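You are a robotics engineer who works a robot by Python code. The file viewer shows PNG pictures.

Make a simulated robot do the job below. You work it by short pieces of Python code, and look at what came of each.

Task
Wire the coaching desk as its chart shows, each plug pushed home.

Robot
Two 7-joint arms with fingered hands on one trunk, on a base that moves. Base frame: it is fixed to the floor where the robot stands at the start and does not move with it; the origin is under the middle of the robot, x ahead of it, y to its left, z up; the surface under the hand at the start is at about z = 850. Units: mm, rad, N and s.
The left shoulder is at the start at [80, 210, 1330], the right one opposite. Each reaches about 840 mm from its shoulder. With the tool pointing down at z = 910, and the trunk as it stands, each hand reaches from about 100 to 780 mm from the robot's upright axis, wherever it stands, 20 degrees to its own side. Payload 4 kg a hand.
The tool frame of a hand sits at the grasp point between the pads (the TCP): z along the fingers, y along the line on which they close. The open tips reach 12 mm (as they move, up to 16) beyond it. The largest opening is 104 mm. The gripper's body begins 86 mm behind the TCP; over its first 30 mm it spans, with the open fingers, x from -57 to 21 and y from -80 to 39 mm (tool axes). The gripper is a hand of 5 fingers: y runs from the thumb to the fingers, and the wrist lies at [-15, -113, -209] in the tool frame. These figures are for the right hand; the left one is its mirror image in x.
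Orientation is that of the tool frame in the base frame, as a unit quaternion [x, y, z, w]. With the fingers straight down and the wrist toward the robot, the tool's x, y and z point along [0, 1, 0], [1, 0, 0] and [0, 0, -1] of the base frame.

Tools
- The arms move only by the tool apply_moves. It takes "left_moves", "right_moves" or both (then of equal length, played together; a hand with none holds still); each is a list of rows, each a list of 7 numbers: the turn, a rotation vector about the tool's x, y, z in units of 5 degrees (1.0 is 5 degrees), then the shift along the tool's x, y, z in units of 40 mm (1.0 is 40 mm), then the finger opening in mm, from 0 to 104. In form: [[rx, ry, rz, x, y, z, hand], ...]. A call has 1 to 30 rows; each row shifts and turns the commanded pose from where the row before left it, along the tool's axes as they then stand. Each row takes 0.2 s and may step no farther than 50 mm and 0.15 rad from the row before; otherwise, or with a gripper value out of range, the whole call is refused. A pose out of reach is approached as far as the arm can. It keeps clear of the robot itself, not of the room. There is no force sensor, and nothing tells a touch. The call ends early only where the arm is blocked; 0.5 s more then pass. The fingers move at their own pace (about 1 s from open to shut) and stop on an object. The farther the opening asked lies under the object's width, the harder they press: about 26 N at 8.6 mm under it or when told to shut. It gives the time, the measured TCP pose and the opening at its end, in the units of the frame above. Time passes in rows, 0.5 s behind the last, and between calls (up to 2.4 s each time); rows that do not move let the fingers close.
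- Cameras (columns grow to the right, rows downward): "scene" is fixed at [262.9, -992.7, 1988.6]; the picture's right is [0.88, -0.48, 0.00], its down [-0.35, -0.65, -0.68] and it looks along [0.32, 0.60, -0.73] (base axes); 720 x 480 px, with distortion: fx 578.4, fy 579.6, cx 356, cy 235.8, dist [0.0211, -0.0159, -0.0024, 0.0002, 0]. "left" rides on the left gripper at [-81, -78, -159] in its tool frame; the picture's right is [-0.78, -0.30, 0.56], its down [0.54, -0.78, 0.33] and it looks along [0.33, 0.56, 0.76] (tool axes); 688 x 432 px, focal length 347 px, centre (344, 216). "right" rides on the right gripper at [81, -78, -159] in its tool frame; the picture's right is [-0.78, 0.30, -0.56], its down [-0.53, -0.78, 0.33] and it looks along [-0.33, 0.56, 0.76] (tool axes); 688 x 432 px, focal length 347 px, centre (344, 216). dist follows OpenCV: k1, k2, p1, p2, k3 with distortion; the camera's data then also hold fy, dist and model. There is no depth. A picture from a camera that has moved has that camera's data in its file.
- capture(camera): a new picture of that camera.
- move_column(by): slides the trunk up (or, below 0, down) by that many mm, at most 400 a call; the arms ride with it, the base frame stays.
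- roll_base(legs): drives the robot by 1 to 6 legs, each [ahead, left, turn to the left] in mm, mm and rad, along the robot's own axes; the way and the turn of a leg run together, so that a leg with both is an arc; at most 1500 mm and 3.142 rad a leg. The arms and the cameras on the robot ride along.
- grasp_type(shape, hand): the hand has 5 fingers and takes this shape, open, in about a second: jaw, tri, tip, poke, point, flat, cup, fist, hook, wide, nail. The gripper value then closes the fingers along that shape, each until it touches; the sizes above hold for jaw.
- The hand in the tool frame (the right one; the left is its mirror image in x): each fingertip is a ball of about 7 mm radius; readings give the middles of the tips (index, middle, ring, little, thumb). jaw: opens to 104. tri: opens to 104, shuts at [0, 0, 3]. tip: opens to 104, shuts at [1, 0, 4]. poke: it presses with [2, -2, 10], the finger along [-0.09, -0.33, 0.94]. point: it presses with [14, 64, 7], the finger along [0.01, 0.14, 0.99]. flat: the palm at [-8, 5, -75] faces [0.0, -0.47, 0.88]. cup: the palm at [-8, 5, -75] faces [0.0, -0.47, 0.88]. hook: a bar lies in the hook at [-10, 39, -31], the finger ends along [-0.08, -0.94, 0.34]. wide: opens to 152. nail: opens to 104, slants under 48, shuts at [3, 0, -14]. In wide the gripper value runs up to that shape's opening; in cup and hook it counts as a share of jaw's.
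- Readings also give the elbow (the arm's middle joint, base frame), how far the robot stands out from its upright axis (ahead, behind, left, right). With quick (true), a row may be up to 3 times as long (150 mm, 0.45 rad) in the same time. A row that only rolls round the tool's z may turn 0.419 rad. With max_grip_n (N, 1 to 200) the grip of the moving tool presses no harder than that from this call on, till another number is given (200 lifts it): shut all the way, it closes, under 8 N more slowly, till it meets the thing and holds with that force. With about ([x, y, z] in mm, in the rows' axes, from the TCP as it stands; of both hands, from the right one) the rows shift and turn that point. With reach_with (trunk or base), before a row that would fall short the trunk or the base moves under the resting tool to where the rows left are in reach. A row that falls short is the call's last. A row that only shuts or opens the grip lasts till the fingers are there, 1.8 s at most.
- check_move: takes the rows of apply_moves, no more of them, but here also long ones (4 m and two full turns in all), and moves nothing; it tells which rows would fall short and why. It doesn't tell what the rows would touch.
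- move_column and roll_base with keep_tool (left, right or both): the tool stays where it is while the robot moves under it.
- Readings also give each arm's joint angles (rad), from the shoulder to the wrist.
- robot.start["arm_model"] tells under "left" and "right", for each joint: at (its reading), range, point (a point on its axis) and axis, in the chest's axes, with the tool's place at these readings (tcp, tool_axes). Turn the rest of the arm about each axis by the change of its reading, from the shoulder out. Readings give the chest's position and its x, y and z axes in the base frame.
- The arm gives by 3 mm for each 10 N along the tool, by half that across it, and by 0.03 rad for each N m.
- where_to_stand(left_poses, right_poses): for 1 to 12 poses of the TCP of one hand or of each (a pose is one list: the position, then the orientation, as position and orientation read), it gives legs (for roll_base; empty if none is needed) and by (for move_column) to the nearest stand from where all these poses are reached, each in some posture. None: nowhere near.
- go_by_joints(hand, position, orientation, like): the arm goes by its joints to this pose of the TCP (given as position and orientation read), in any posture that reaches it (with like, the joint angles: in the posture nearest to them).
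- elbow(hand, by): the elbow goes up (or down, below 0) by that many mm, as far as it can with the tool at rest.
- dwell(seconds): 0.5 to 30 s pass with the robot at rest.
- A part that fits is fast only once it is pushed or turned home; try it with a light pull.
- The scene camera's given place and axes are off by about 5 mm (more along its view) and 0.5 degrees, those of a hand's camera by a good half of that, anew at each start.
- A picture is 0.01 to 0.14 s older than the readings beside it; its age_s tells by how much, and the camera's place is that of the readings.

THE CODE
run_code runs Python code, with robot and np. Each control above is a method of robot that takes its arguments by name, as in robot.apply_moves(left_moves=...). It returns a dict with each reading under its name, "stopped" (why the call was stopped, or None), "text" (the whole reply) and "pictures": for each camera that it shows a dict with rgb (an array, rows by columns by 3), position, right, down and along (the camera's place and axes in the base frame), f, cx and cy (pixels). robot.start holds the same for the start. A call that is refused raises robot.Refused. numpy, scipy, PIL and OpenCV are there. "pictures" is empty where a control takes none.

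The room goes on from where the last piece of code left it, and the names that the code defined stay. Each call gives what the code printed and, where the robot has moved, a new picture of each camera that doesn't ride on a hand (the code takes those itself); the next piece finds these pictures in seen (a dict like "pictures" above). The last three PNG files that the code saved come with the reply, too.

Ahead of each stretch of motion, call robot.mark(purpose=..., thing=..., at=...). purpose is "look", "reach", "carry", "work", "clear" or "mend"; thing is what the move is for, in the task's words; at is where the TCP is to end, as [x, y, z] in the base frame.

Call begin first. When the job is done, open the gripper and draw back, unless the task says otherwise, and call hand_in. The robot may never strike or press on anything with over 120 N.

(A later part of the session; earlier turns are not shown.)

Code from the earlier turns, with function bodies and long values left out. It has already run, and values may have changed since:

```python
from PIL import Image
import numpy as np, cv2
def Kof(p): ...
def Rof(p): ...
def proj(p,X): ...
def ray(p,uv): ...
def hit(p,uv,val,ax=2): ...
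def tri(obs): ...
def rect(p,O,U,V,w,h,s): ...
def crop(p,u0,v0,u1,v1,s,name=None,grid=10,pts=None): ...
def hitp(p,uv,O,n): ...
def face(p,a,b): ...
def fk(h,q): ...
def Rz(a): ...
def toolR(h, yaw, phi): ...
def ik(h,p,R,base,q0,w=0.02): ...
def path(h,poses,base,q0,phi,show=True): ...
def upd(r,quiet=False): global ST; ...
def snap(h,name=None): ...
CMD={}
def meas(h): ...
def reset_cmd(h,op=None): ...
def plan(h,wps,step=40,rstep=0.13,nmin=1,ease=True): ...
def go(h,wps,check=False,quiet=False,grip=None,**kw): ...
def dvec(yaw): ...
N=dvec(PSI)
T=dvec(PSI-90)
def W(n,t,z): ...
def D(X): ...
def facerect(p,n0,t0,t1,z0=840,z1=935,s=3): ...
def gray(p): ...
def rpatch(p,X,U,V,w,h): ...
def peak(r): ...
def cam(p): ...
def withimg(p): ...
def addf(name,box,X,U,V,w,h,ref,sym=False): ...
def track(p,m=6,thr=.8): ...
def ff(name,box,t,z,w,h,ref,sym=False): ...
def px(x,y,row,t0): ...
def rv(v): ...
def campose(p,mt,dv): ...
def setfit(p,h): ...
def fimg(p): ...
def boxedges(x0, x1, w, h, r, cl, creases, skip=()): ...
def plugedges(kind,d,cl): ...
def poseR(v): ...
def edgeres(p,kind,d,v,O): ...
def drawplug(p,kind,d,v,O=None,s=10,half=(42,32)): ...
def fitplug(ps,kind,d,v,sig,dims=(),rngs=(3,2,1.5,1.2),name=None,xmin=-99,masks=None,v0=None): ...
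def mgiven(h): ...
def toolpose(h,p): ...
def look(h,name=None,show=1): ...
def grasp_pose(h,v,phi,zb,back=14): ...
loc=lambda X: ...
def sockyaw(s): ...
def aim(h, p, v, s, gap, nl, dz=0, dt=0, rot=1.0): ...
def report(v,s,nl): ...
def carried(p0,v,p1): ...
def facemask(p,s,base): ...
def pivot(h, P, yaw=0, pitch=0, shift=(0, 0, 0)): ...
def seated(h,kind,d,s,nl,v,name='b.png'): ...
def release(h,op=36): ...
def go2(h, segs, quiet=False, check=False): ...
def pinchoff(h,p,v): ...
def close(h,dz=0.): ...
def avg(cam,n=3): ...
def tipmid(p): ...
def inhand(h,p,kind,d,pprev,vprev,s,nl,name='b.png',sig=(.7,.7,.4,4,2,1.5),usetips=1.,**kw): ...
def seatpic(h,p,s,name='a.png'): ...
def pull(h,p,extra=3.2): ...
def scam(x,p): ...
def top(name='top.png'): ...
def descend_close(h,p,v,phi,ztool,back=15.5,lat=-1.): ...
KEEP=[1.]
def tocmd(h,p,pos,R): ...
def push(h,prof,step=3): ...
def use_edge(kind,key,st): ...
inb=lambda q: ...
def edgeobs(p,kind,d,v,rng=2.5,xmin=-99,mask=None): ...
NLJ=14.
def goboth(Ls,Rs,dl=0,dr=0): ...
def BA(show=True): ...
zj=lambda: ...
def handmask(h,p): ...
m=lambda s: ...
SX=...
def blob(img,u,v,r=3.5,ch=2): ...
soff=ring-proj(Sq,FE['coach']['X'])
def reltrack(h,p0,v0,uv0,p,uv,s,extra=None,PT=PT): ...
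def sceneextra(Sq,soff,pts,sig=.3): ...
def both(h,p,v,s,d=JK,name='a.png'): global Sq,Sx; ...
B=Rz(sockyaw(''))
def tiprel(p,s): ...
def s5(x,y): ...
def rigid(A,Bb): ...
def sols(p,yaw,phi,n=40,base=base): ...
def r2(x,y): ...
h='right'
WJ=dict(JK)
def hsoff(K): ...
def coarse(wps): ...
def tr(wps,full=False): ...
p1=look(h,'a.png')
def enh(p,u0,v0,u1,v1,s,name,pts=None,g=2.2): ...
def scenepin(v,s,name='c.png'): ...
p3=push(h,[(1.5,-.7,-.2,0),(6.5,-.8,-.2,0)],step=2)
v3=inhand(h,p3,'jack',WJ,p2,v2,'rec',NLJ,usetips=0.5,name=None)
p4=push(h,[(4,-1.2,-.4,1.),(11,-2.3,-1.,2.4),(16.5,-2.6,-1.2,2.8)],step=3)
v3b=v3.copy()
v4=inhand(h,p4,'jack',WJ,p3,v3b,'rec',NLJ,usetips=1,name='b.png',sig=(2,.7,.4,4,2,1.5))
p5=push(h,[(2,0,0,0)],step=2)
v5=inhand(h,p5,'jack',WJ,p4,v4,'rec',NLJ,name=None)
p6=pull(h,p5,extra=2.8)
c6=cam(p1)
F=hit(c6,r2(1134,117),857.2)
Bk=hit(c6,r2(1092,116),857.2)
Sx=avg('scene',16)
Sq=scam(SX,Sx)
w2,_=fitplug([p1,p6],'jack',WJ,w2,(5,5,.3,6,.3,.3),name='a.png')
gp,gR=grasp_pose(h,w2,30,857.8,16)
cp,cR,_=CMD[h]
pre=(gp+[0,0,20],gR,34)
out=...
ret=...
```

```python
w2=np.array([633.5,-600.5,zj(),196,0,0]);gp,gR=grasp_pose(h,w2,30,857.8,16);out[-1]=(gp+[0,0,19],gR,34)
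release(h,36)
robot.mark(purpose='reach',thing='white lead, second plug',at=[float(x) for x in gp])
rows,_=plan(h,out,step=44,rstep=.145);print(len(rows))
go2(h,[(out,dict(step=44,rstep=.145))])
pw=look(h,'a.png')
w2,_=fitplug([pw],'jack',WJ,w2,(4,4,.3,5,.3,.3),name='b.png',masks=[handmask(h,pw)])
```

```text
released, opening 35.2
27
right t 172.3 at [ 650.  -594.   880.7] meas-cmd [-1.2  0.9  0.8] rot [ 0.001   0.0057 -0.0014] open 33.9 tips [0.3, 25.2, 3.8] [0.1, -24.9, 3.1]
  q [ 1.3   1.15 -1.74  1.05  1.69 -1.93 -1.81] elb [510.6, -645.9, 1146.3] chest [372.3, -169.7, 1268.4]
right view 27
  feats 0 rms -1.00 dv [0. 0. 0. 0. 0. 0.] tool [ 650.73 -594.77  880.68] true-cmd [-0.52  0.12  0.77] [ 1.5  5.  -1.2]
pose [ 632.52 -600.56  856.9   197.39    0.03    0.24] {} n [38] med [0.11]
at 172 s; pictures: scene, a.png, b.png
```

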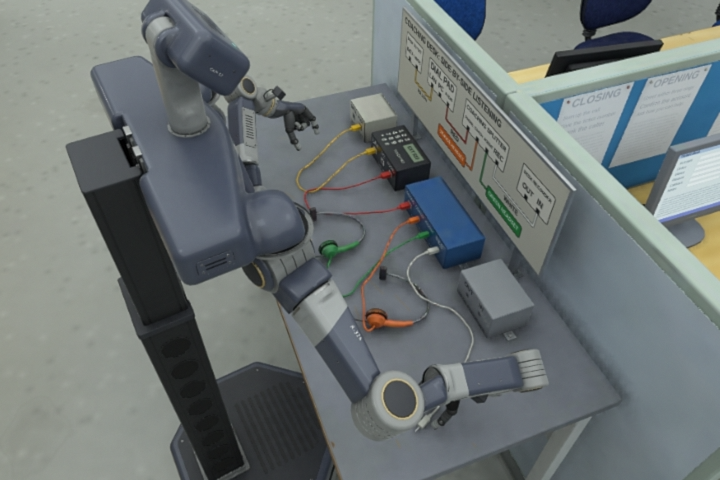

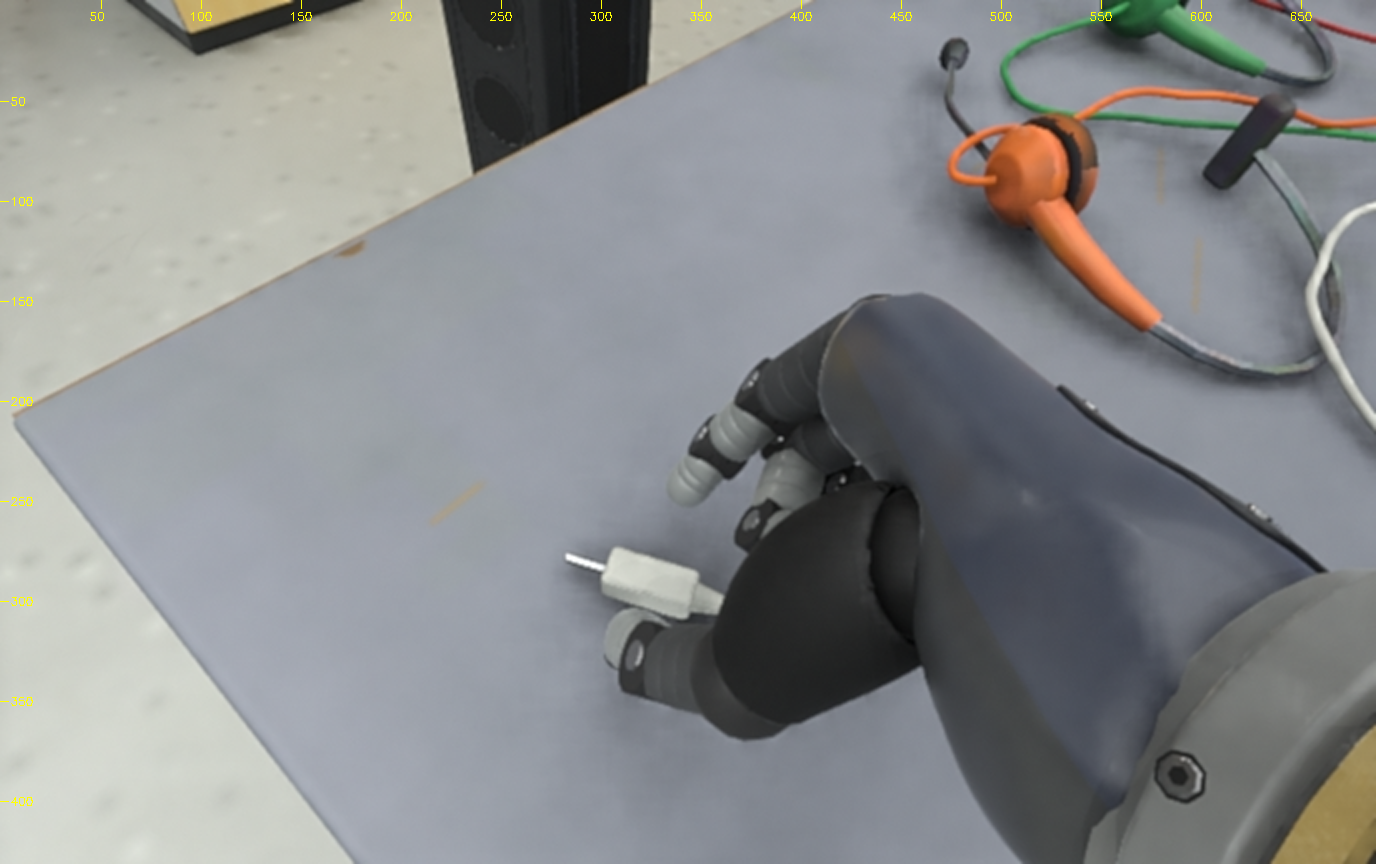

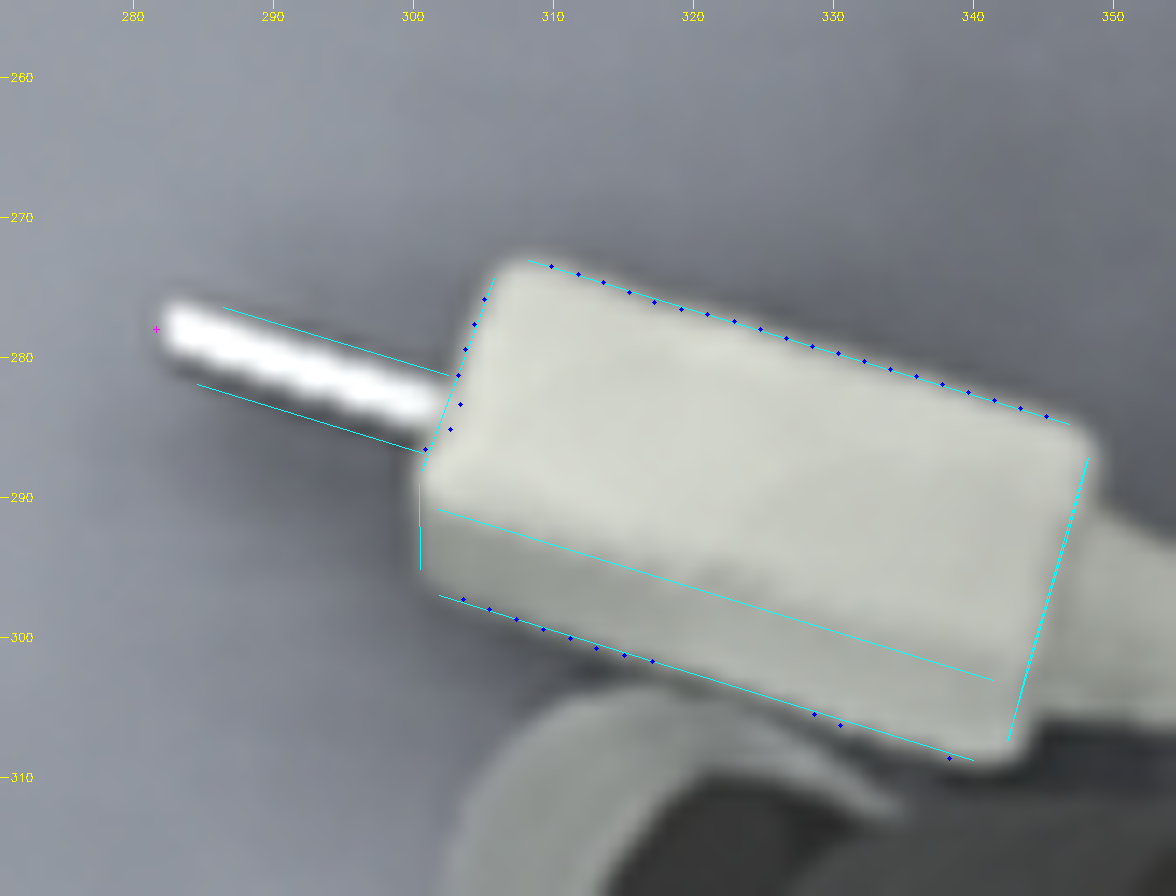

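```python
KEEP[0]=.6
pg=descend_close(h,pw,w2,30,860.2,back=16);KEEP[0]=1
wg,_=fitplug([pg],'jack',WJ,w2,(3,3,.4,5,1,1),name='b.png',masks=[handmask(h,pg)]);pinchoff(h,pg,wg)
KEEP[0]=0.
wl=wg.copy();wl[2]-=.8
ap,aR=aim(h,pg,wl,'in',10,NLJ);KEEP[0]=1;print(ap)
cp,cR,_=CMD[h]
wps=[(cp+[2,1,26],cR,0),(np.array([695,-562,912.]),toolR(h,148,30),0),(np.array([750,-512,920.]),toolR(h,92,30),0),(np.array([803,-462,914.]),toolR(h,35,30),0),(ap-14*N+3*T+[0,0,5],Rz(8)@aR,0),(ap,aR,0)]
segs=[(wps,dict(step=30,rstep=.14))]
go2(h,segs,check=True)
```

```text
right t 174.8 at [ 650.1 -596.2  861. ] meas-cmd [-0.6 -0.6  1.1] rot [-0.0029  0.0026 -0.0041] open 15.4 tips [0.5, 10.1, 3.0] [1.0, -12.6, 2.8]
  settled after 3 rounds 0
right view 28
  feats 0 rms -1.00 dv [0. 0. 0. 0. 0. 0.] tool [ 649.58 -597.47  861.5 ] true-cmd [-1.16 -1.92  1.6 ] [-2.8  4.9 -3.3]
pose [ 632.38 -600.4   856.86  196.27    0.09   -0.06] {} n [13] med [0.17]
  pinch middle in plug frame [-15.3   3.3   2.5]
[ 851.22583925 -441.78503172  896.09217143]
28 rows: every row is in reach
right fingertips at the last pose, as now bent (base frame): [[851.0, -451.0, 895.0], [815.0, -434.0, 942.0], [797.0, -429.0, 940.0], [784.0, -427.0, 939.0], [853.0, -428.0, 896.0]]
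at 175 s; pictures: scene, b.png
```

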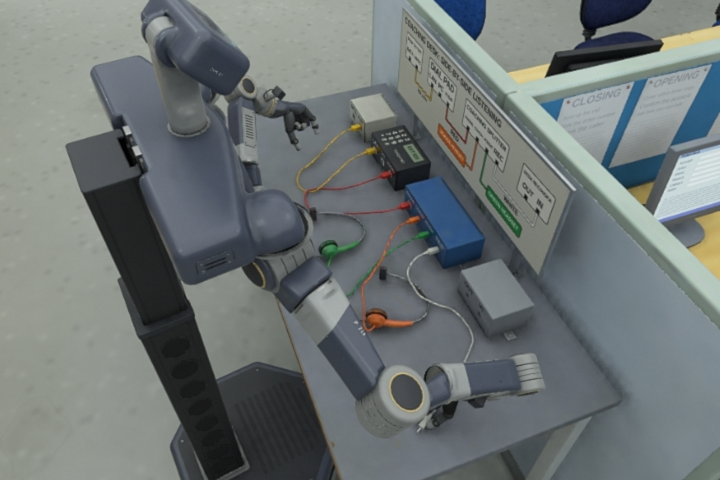

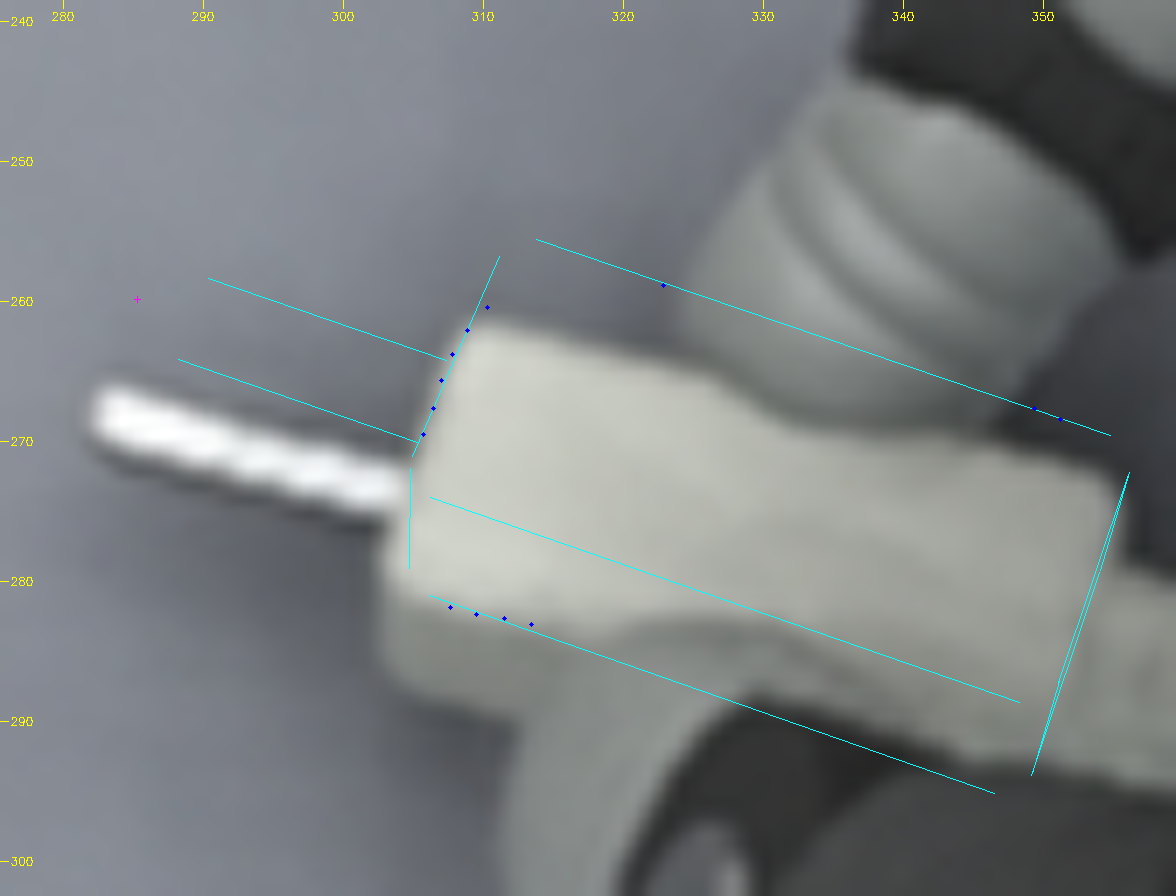

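```python
wi=wg.copy();wi[:3]+=3.4*dvec(197+90)+.3*dvec(197);wi[3]=199.5
wg,_=fitplug([pg],'jack',WJ,wi,(3,3,.3,5,.5,1),name='b.png',masks=[handmask(h,pg)]);pinchoff(h,pg,wg)
KEEP[0]=0.
wl=wg.copy();wl[2]-=.3
ap,aR=aim(h,pg,wl,'in',11,NLJ);KEEP[0]=1;print(ap)
wps[-2:]=[(ap-14*N+3*T+[0,0,5],Rz(8)@aR,0),(ap,aR,0)]
segs=[(wps,dict(step=30,rstep=.14))]
go2(h,segs,check=True)
```

```text
pose [ 633.78 -604.5   856.83  202.05    0.08   -0.42] {} n [20] med [0.05]
  pinch middle in plug frame [-15.1   0.5   2.5]
[ 849.92780834 -444.25768659  895.6197314 ]
29 rows: every row is in reach
right fingertips at the last pose, as now bent (base frame): [[849.0, -454.0, 894.0], [815.0, -433.0, 942.0], [797.0, -426.0, 939.0], [784.0, -424.0, 939.0], [853.0, -431.0, 895.0]]
at 175 s; pictures: scene, b.png
```

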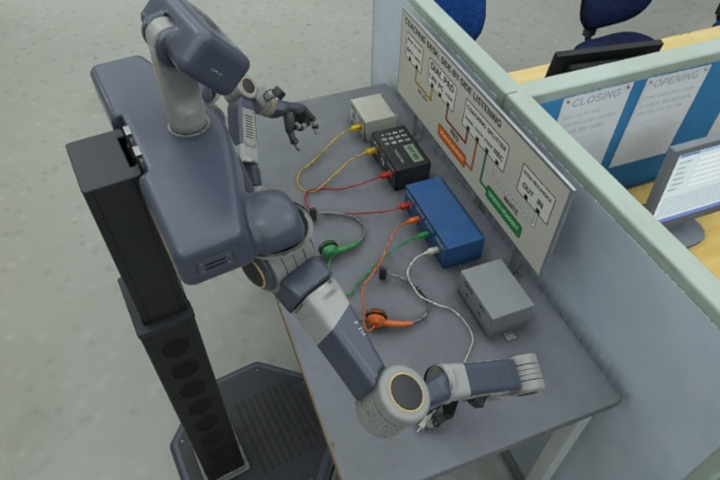

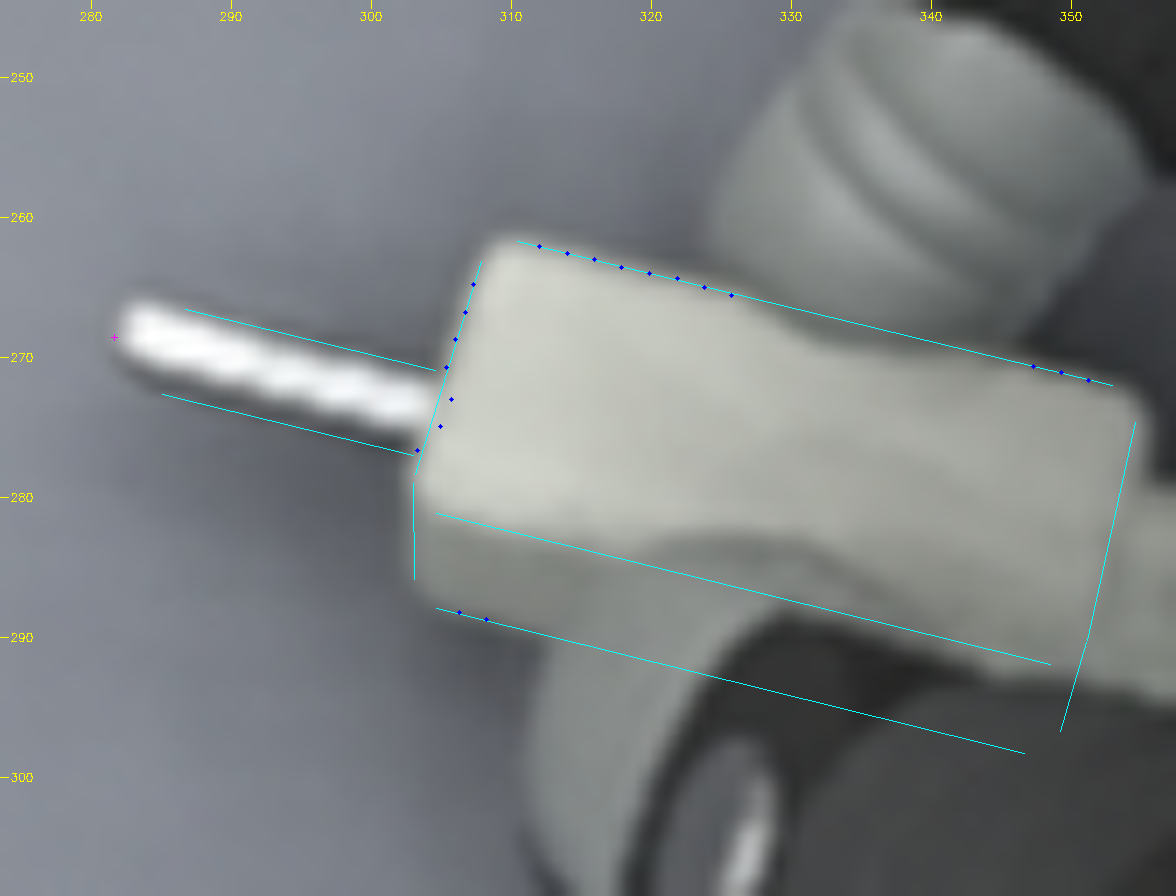

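```python
KEEP[0]=0.
wl=wg.copy();wl[2]-=.3;wl[3]=199.5;wl[:3]-=.65*dvec(200+90)
ap,aR=aim(h,pg,wl,'in',11,NLJ);KEEP[0]=1;print(ap)
wps[-2:]=[(ap-14*N+3*T+[0,0,5],Rz(8)@aR,0),(ap,aR,0)]
segs=[(wps,dict(step=30,rstep=.14))]
robot.mark(purpose='carry',thing='white lead, second plug to IN',at=[float(x) for x in ap])
go2(h,segs)
p1=look(h,'a.png')
v1=inhand(h,p1,'jack',WJ,pg,wg,'in',NLJ,usetips=0.5);pinchoff(h,p1,v1)
top('c.png')
```

```text
[ 849.9487089  -444.38009019  895.61891817]
right t 181.0 at [ 847.4 -442.7  896.1] meas-cmd [-2.5  1.7  0.5] rot [-0.0025  0.0017 -0.0032] open 12.1 tips [2.2, 9.7, 3.4] [1.0, -12.6, 2.8]
  q [ 0.86  0.39 -1.34  1.71 -0.44 -1.83  2.29] elb [511.2, -471.5, 988.8] chest [372.6, -168.7, 1270.2]
right view 29
  feats 3 rms 0.10 dv [ 0.6  0.5 -0.  -1.4  0.4 -0.1] tool [ 847.63 -443.09  896.4 ] true-cmd [-2.32  1.29  0.78] [-4.2  3.1 -2.6]
  tips moved (ahead,left,up) [0.84 0.17 0.25] prior [ 865.28 -444.09  891.73   -5.27    0.46   -0.3 ]
pose [ 865.79 -443.34  891.61   -4.31    0.45   -1.81] {} n [21] med [0.14]
  tip vs in: ahead -12.66 left 3.29 up 0.87 | yaw 3.6 pitch 0.4 roll -1.8
  pinch middle in plug frame [-15.1  -0.    2.8]
at 181 s; pictures: scene, a.png, b.png, c.png
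```

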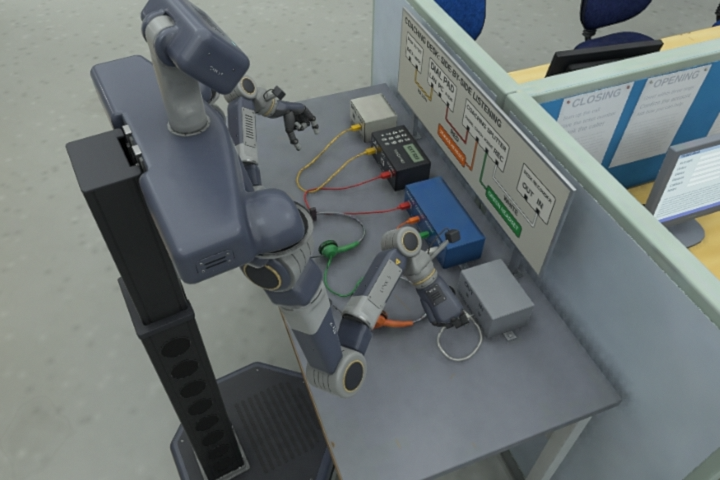

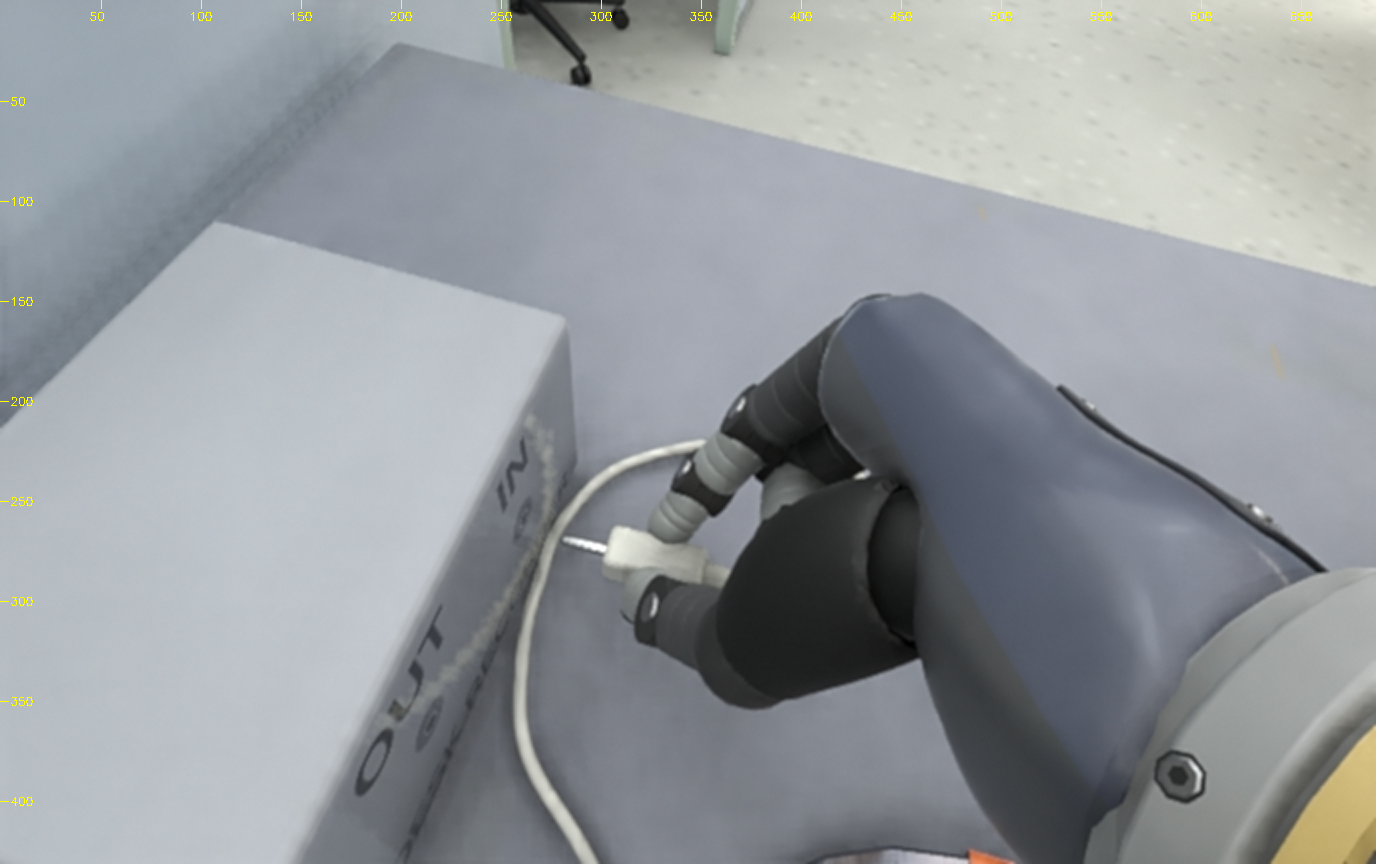

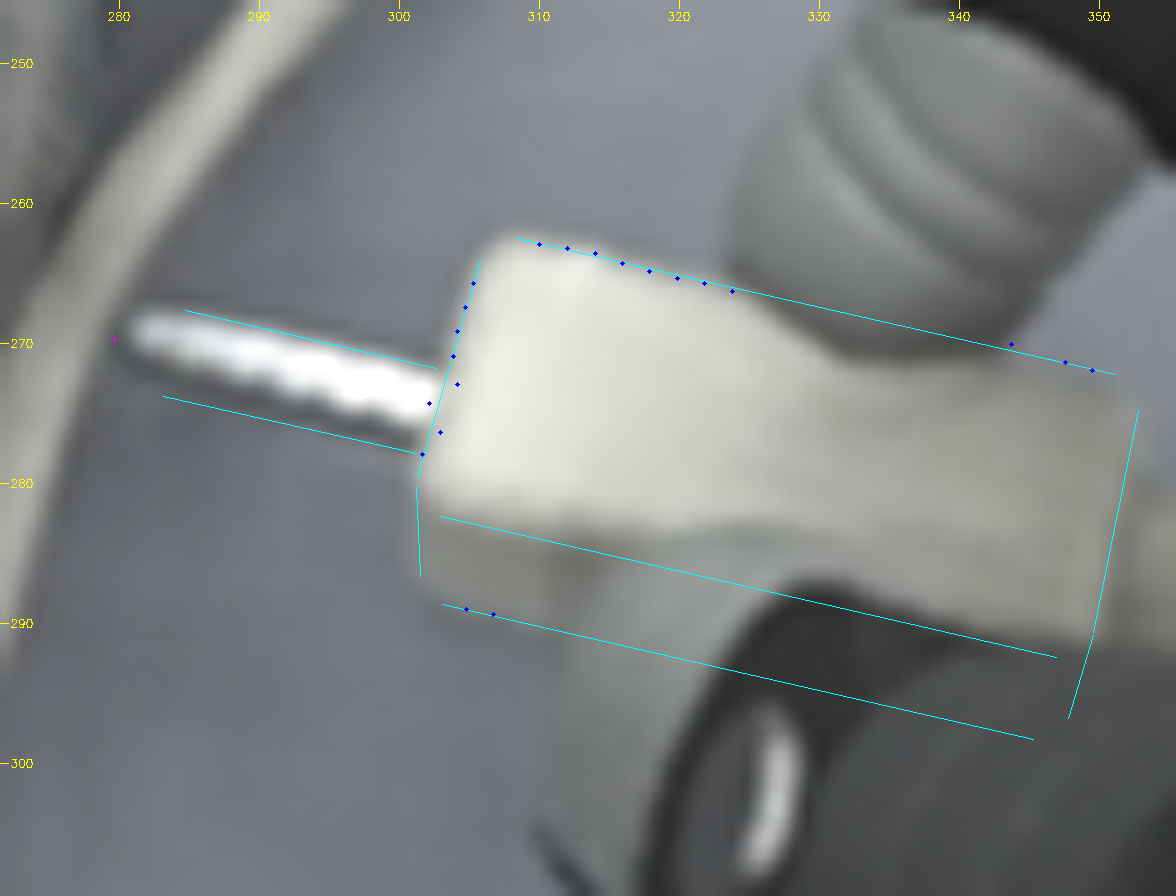

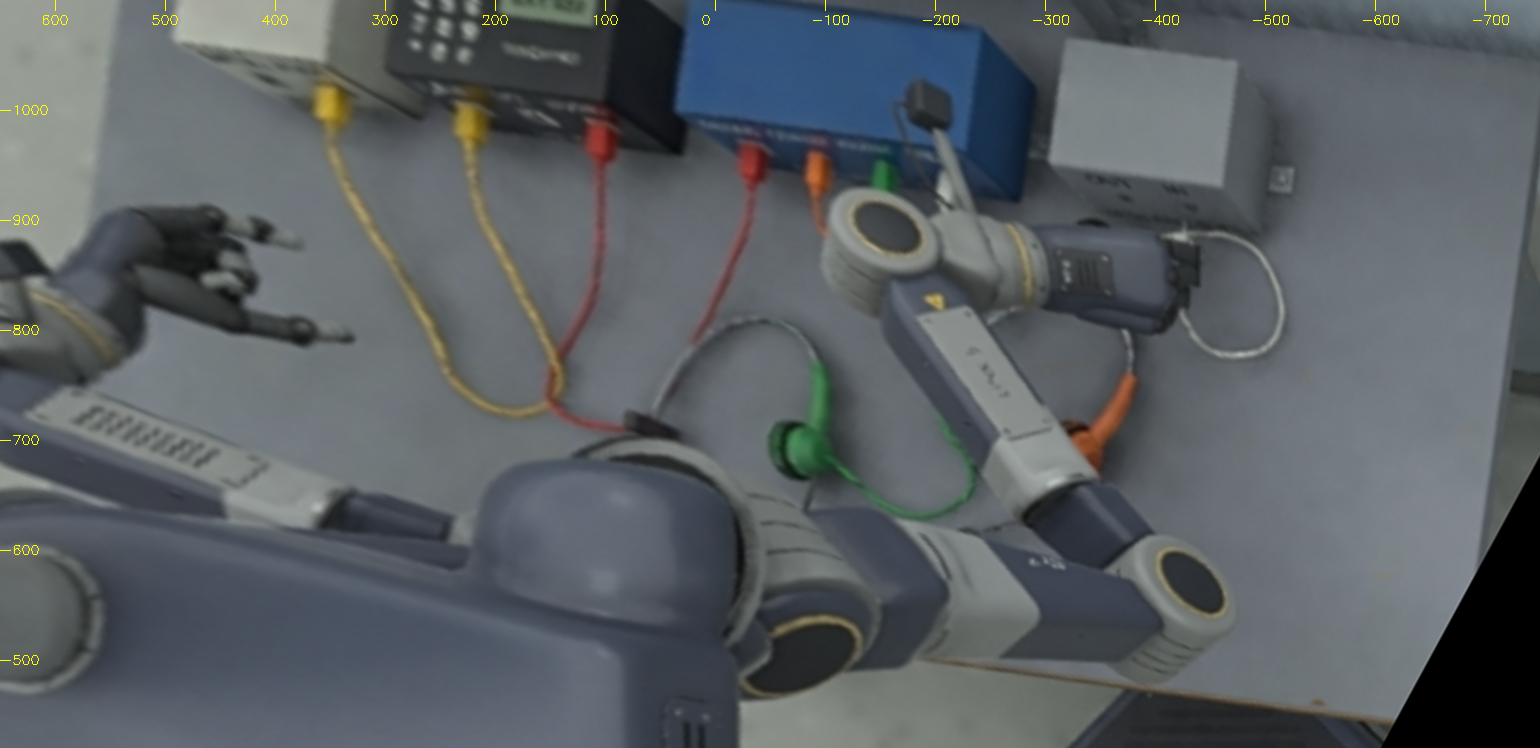

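```python
print([ (o[0] if isinstance(o,(tuple,list)) else o) for o in p1['obs']])
print('lead',tri([(cam(p1),r2(548,555)),(scam(SX,avg('scene')),np.array([474.,321.]))]))
both(h,p1,v1,'in',d=WJ);scenepin(v1,'in')
```

```text
['out', 'tOUT', 'tIN']
lead (array([ 884.8562114 , -449.23051426,  866.05127265]), [array([1.7, 1.3]), array([ 0.6, -0.1])])
at 181 s; pictures: a.png, b.png, c.png
```

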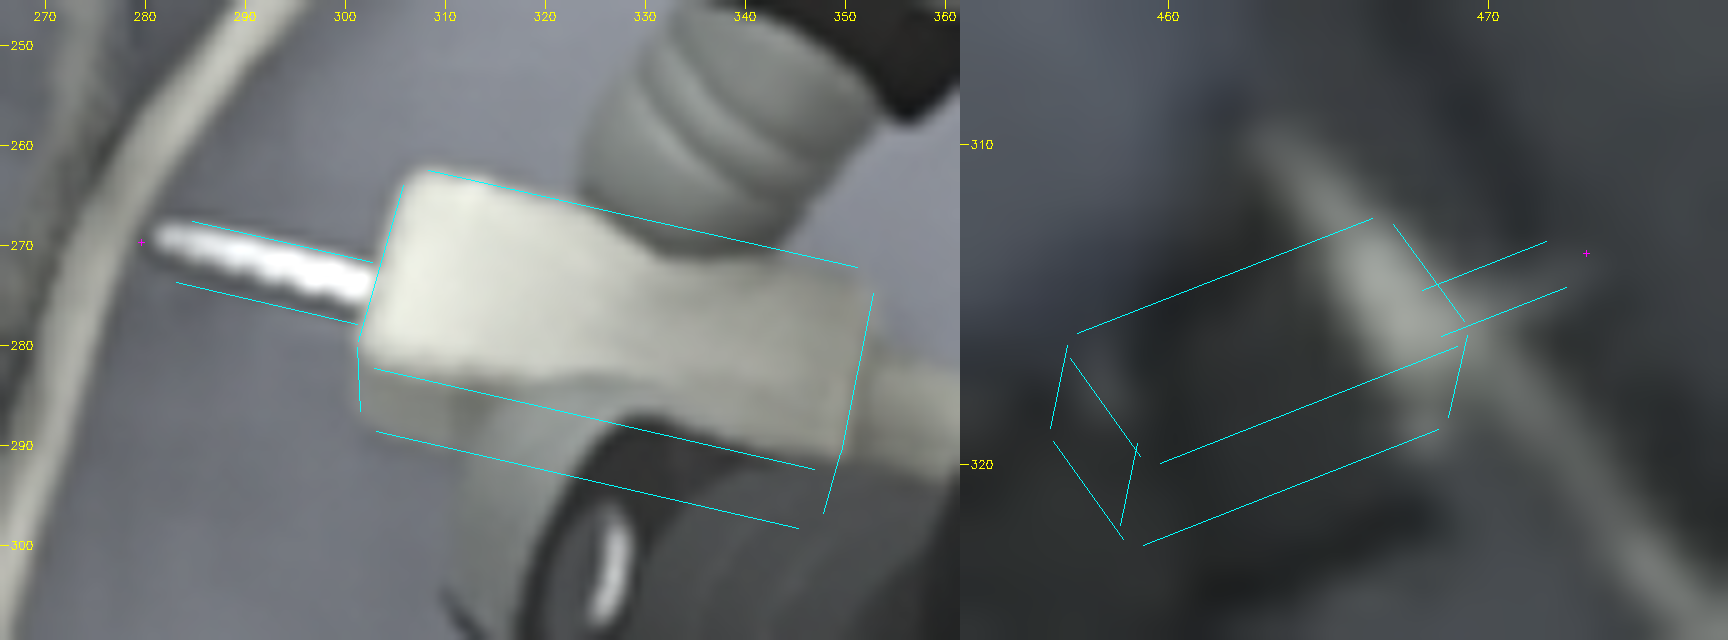

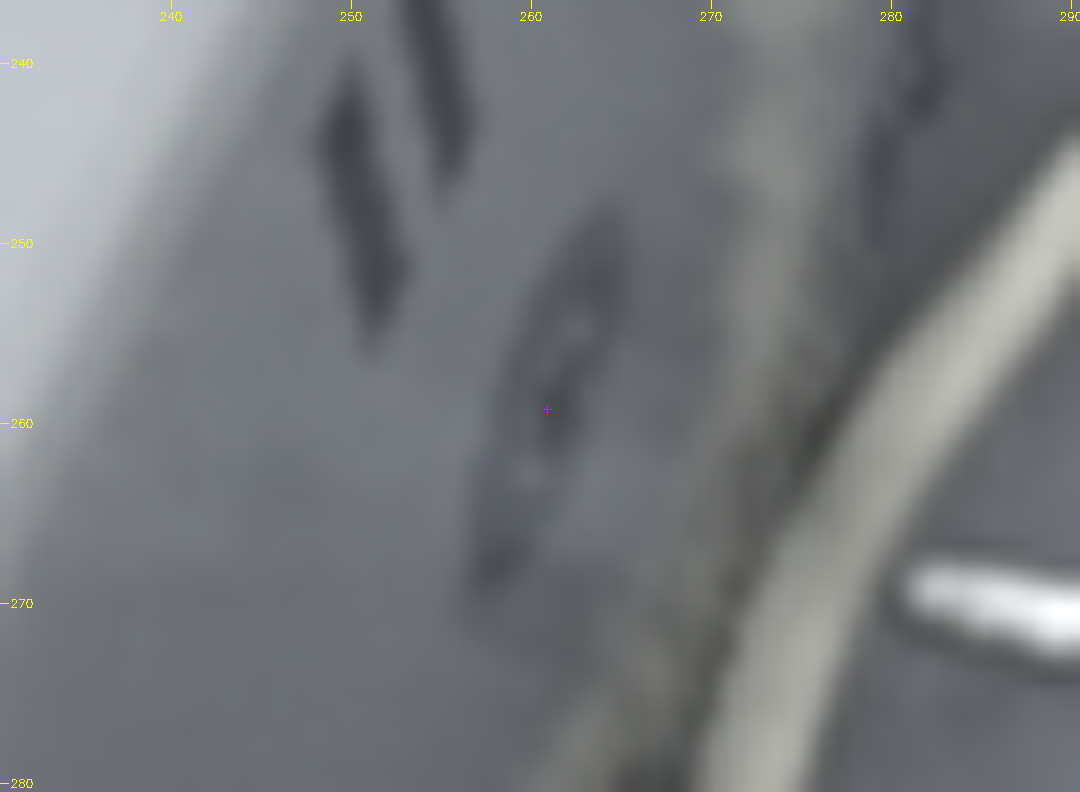

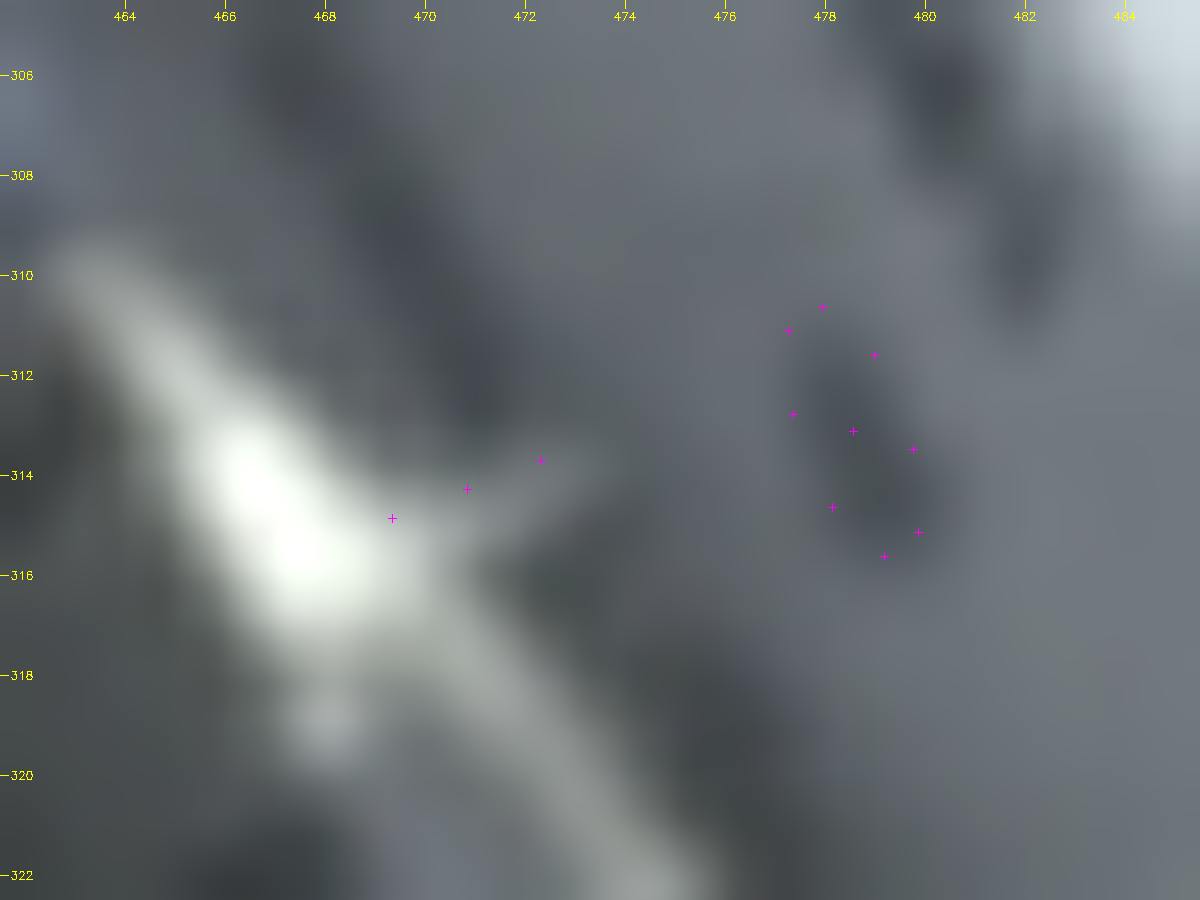

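```python
KEEP[0]=.75
v1c=v1.copy();v1c[3]-=.5
a_=aim(h,p1,v1c,'in',1.8,NLJ);KEEP[0]=1
print(B.T@(a_[0]-CMD[h][0]))
go(h,[(*a_,0)],step=4,nmin=3,quiet=True)
p2=look(h)
v2=inhand(h,p2,'jack',WJ,p1,v1c,'in',NLJ,usetips=0.5,name=None);tiprel(p2,'in')
both(h,p2,v2,'in',d=WJ);scenepin(v2,'in')
```

```text
[10.08119438 -1.36274737 -0.96540764]
right t 182.6 at [ 857.2 -444.3  896.3] meas-cmd [-2.5  2.8  1.6] rot [-0.0024 -0.0016  0.0003] open 12.1 tips [2.2, 9.7, 3.4] [1.0, -12.6, 2.8]
  settled after 1 rounds 0
right view 30
  feats 3 rms 0.14 dv [-0.6  1.2 -0.2  1.7 -0.6 -0.2] tool [ 858.04 -445.41  896.55] true-cmd [-1.71  1.7   1.9 ] [-0.7 -0.3  2.9]
  tips moved (ahead,left,up) [0. 0. 0.] prior [ 876.22 -446.35  891.92   -7.56   -0.2     0.27]
pose [ 876.39 -446.73  892.04  -10.39   -1.24    1.71] {} n [22] med [0.12]
  tip vs in: ahead -1.78 left 0.03 up 1.83 | yaw -2.5 pitch -1.2 roll 1.7
tipmid rel in [-31.06   0.71   4.22] true-cmd [-1.93  1.45  1.9 ]
at 183 s; pictures: scene, a.png, b.png, c.png
```

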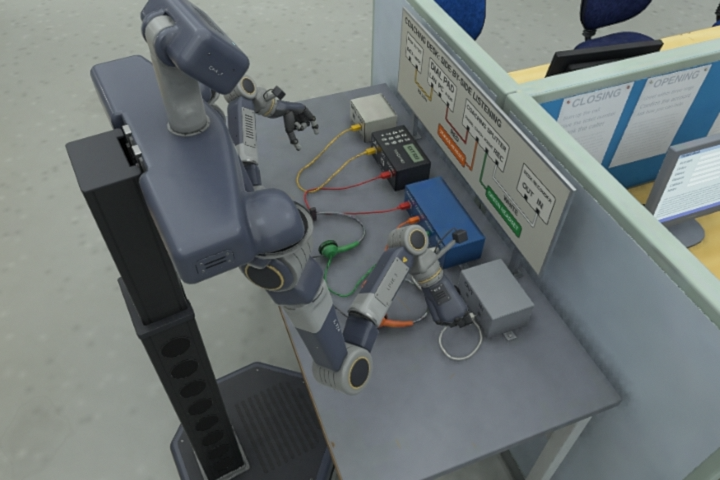

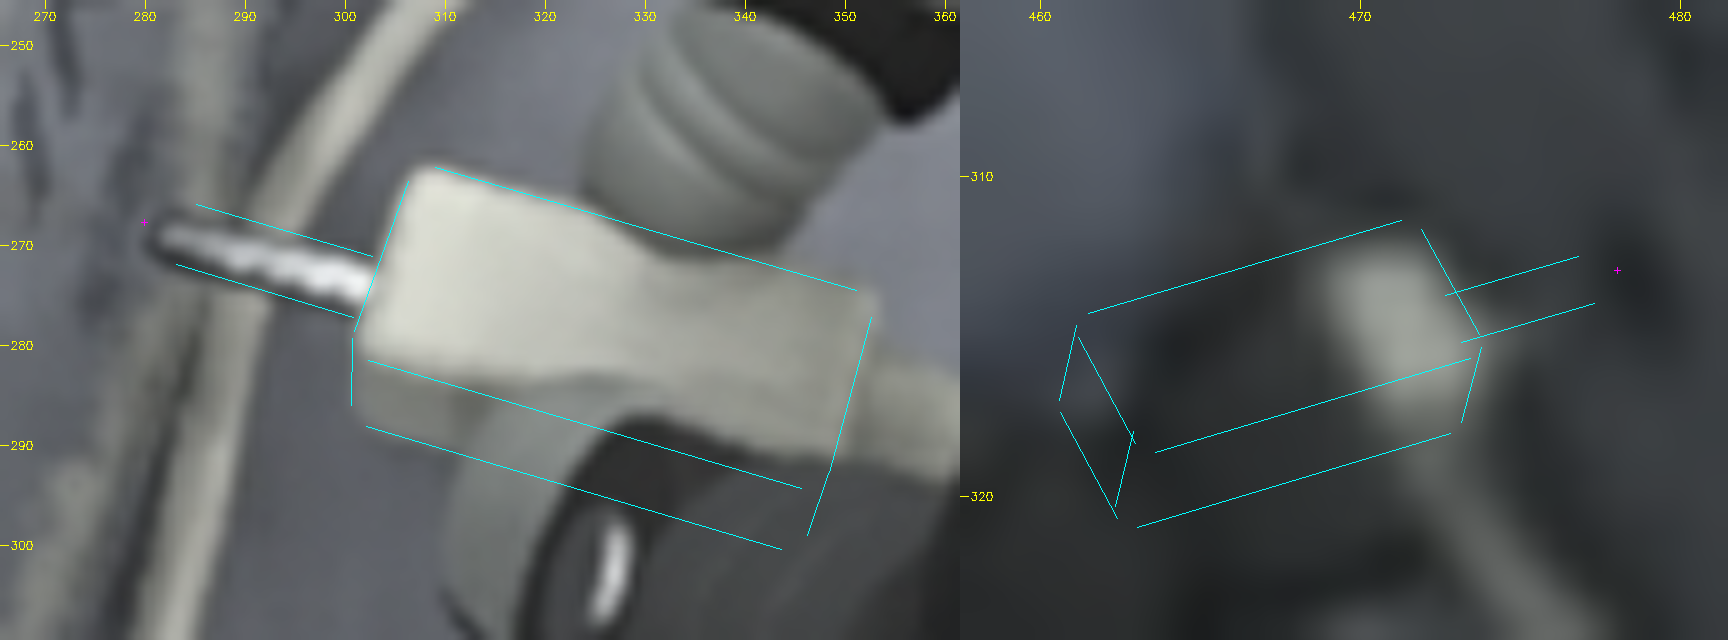

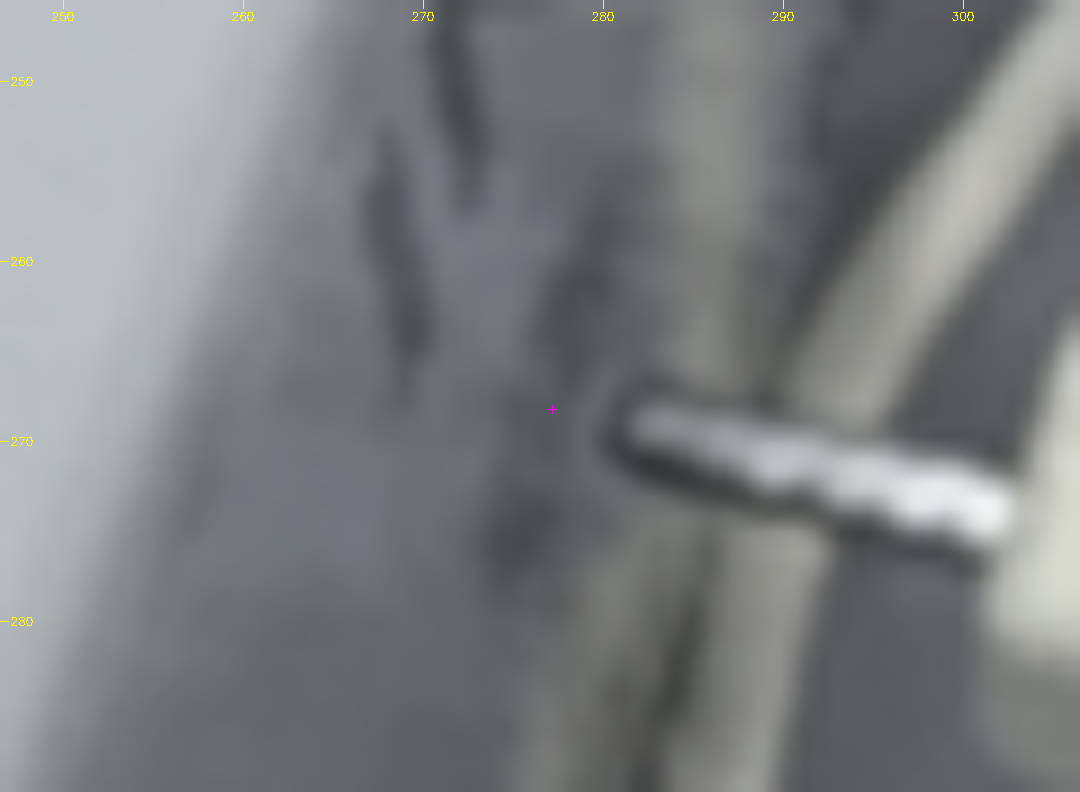

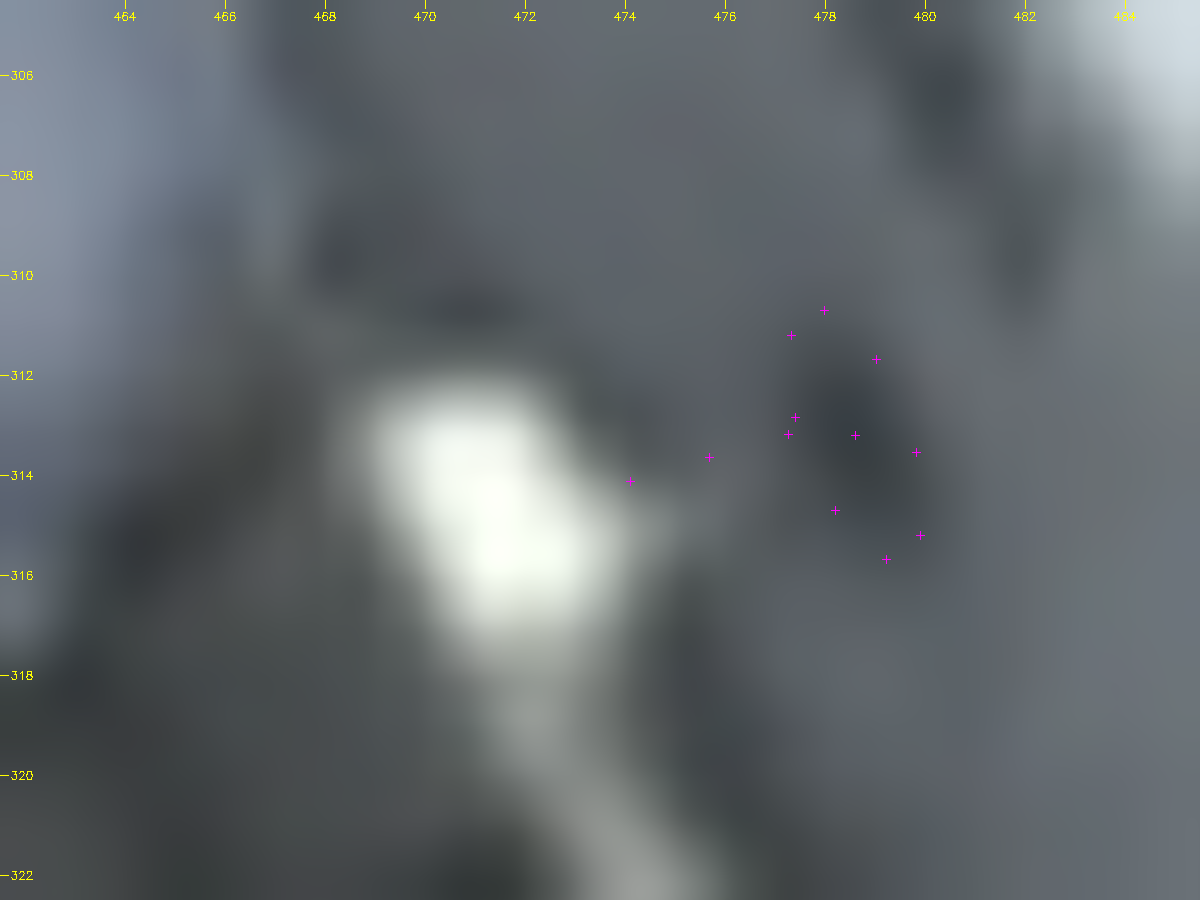

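```python
v2=carried(p1,v1c,p2);report(v2,'in',NLJ)
robot.mark(purpose='work',thing='white plug into IN',at=[float(x) for x in CMD[h][0]+17*N])
p3=push(h,[(1.2,.6,-.8,0),(6,.5,-.9,0)],step=2)
v3=inhand(h,p3,'jack',WJ,p2,v2,'in',NLJ,usetips=0.5,name=None,sig=(.7,.7,.4,1.5,1,1.5));tiprel(p3,'in')
both(h,p3,v3,'in',d=WJ)
```

```text
tip vs in: ahead -1.98 left 1.08 up 1.46 | yaw 0.3 pitch -0.2 roll 0.3
right t 183.9 at [ 864.7 -448.2  895.8] meas-cmd [-0.9  0.2  2. ] rot [-0.001  -0.0013  0.003 ] open 12.3 tips [2.2, 9.7, 3.4] [1.0, -12.6, 2.8]
right view 31
  feats 2 rms 0.05 dv [ 1.   0.5  0.6  0.4 -0.3  0. ] tool [ 863.65 -446.98  897.04] true-cmd [-1.97  1.45  3.29] [-3.3 -2.2  4.2]
  tips moved (ahead,left,up) [0. 0. 0.] prior [ 881.85 -447.8   892.66   -7.47   -0.33    0.15]
pose [ 880.79 -447.63  892.7   -10.67   -0.66    2.33] {} n [21] med [0.12]
  tip vs in: ahead 2.73 left -0.26 up 2.39 | yaw -2.8 pitch -0.7 roll 2.3
tipmid rel in [-25.26  -0.01   4.75] true-cmd [-2.15  1.17  3.29]
at 184 s; pictures: scene, a.png, b.png
```

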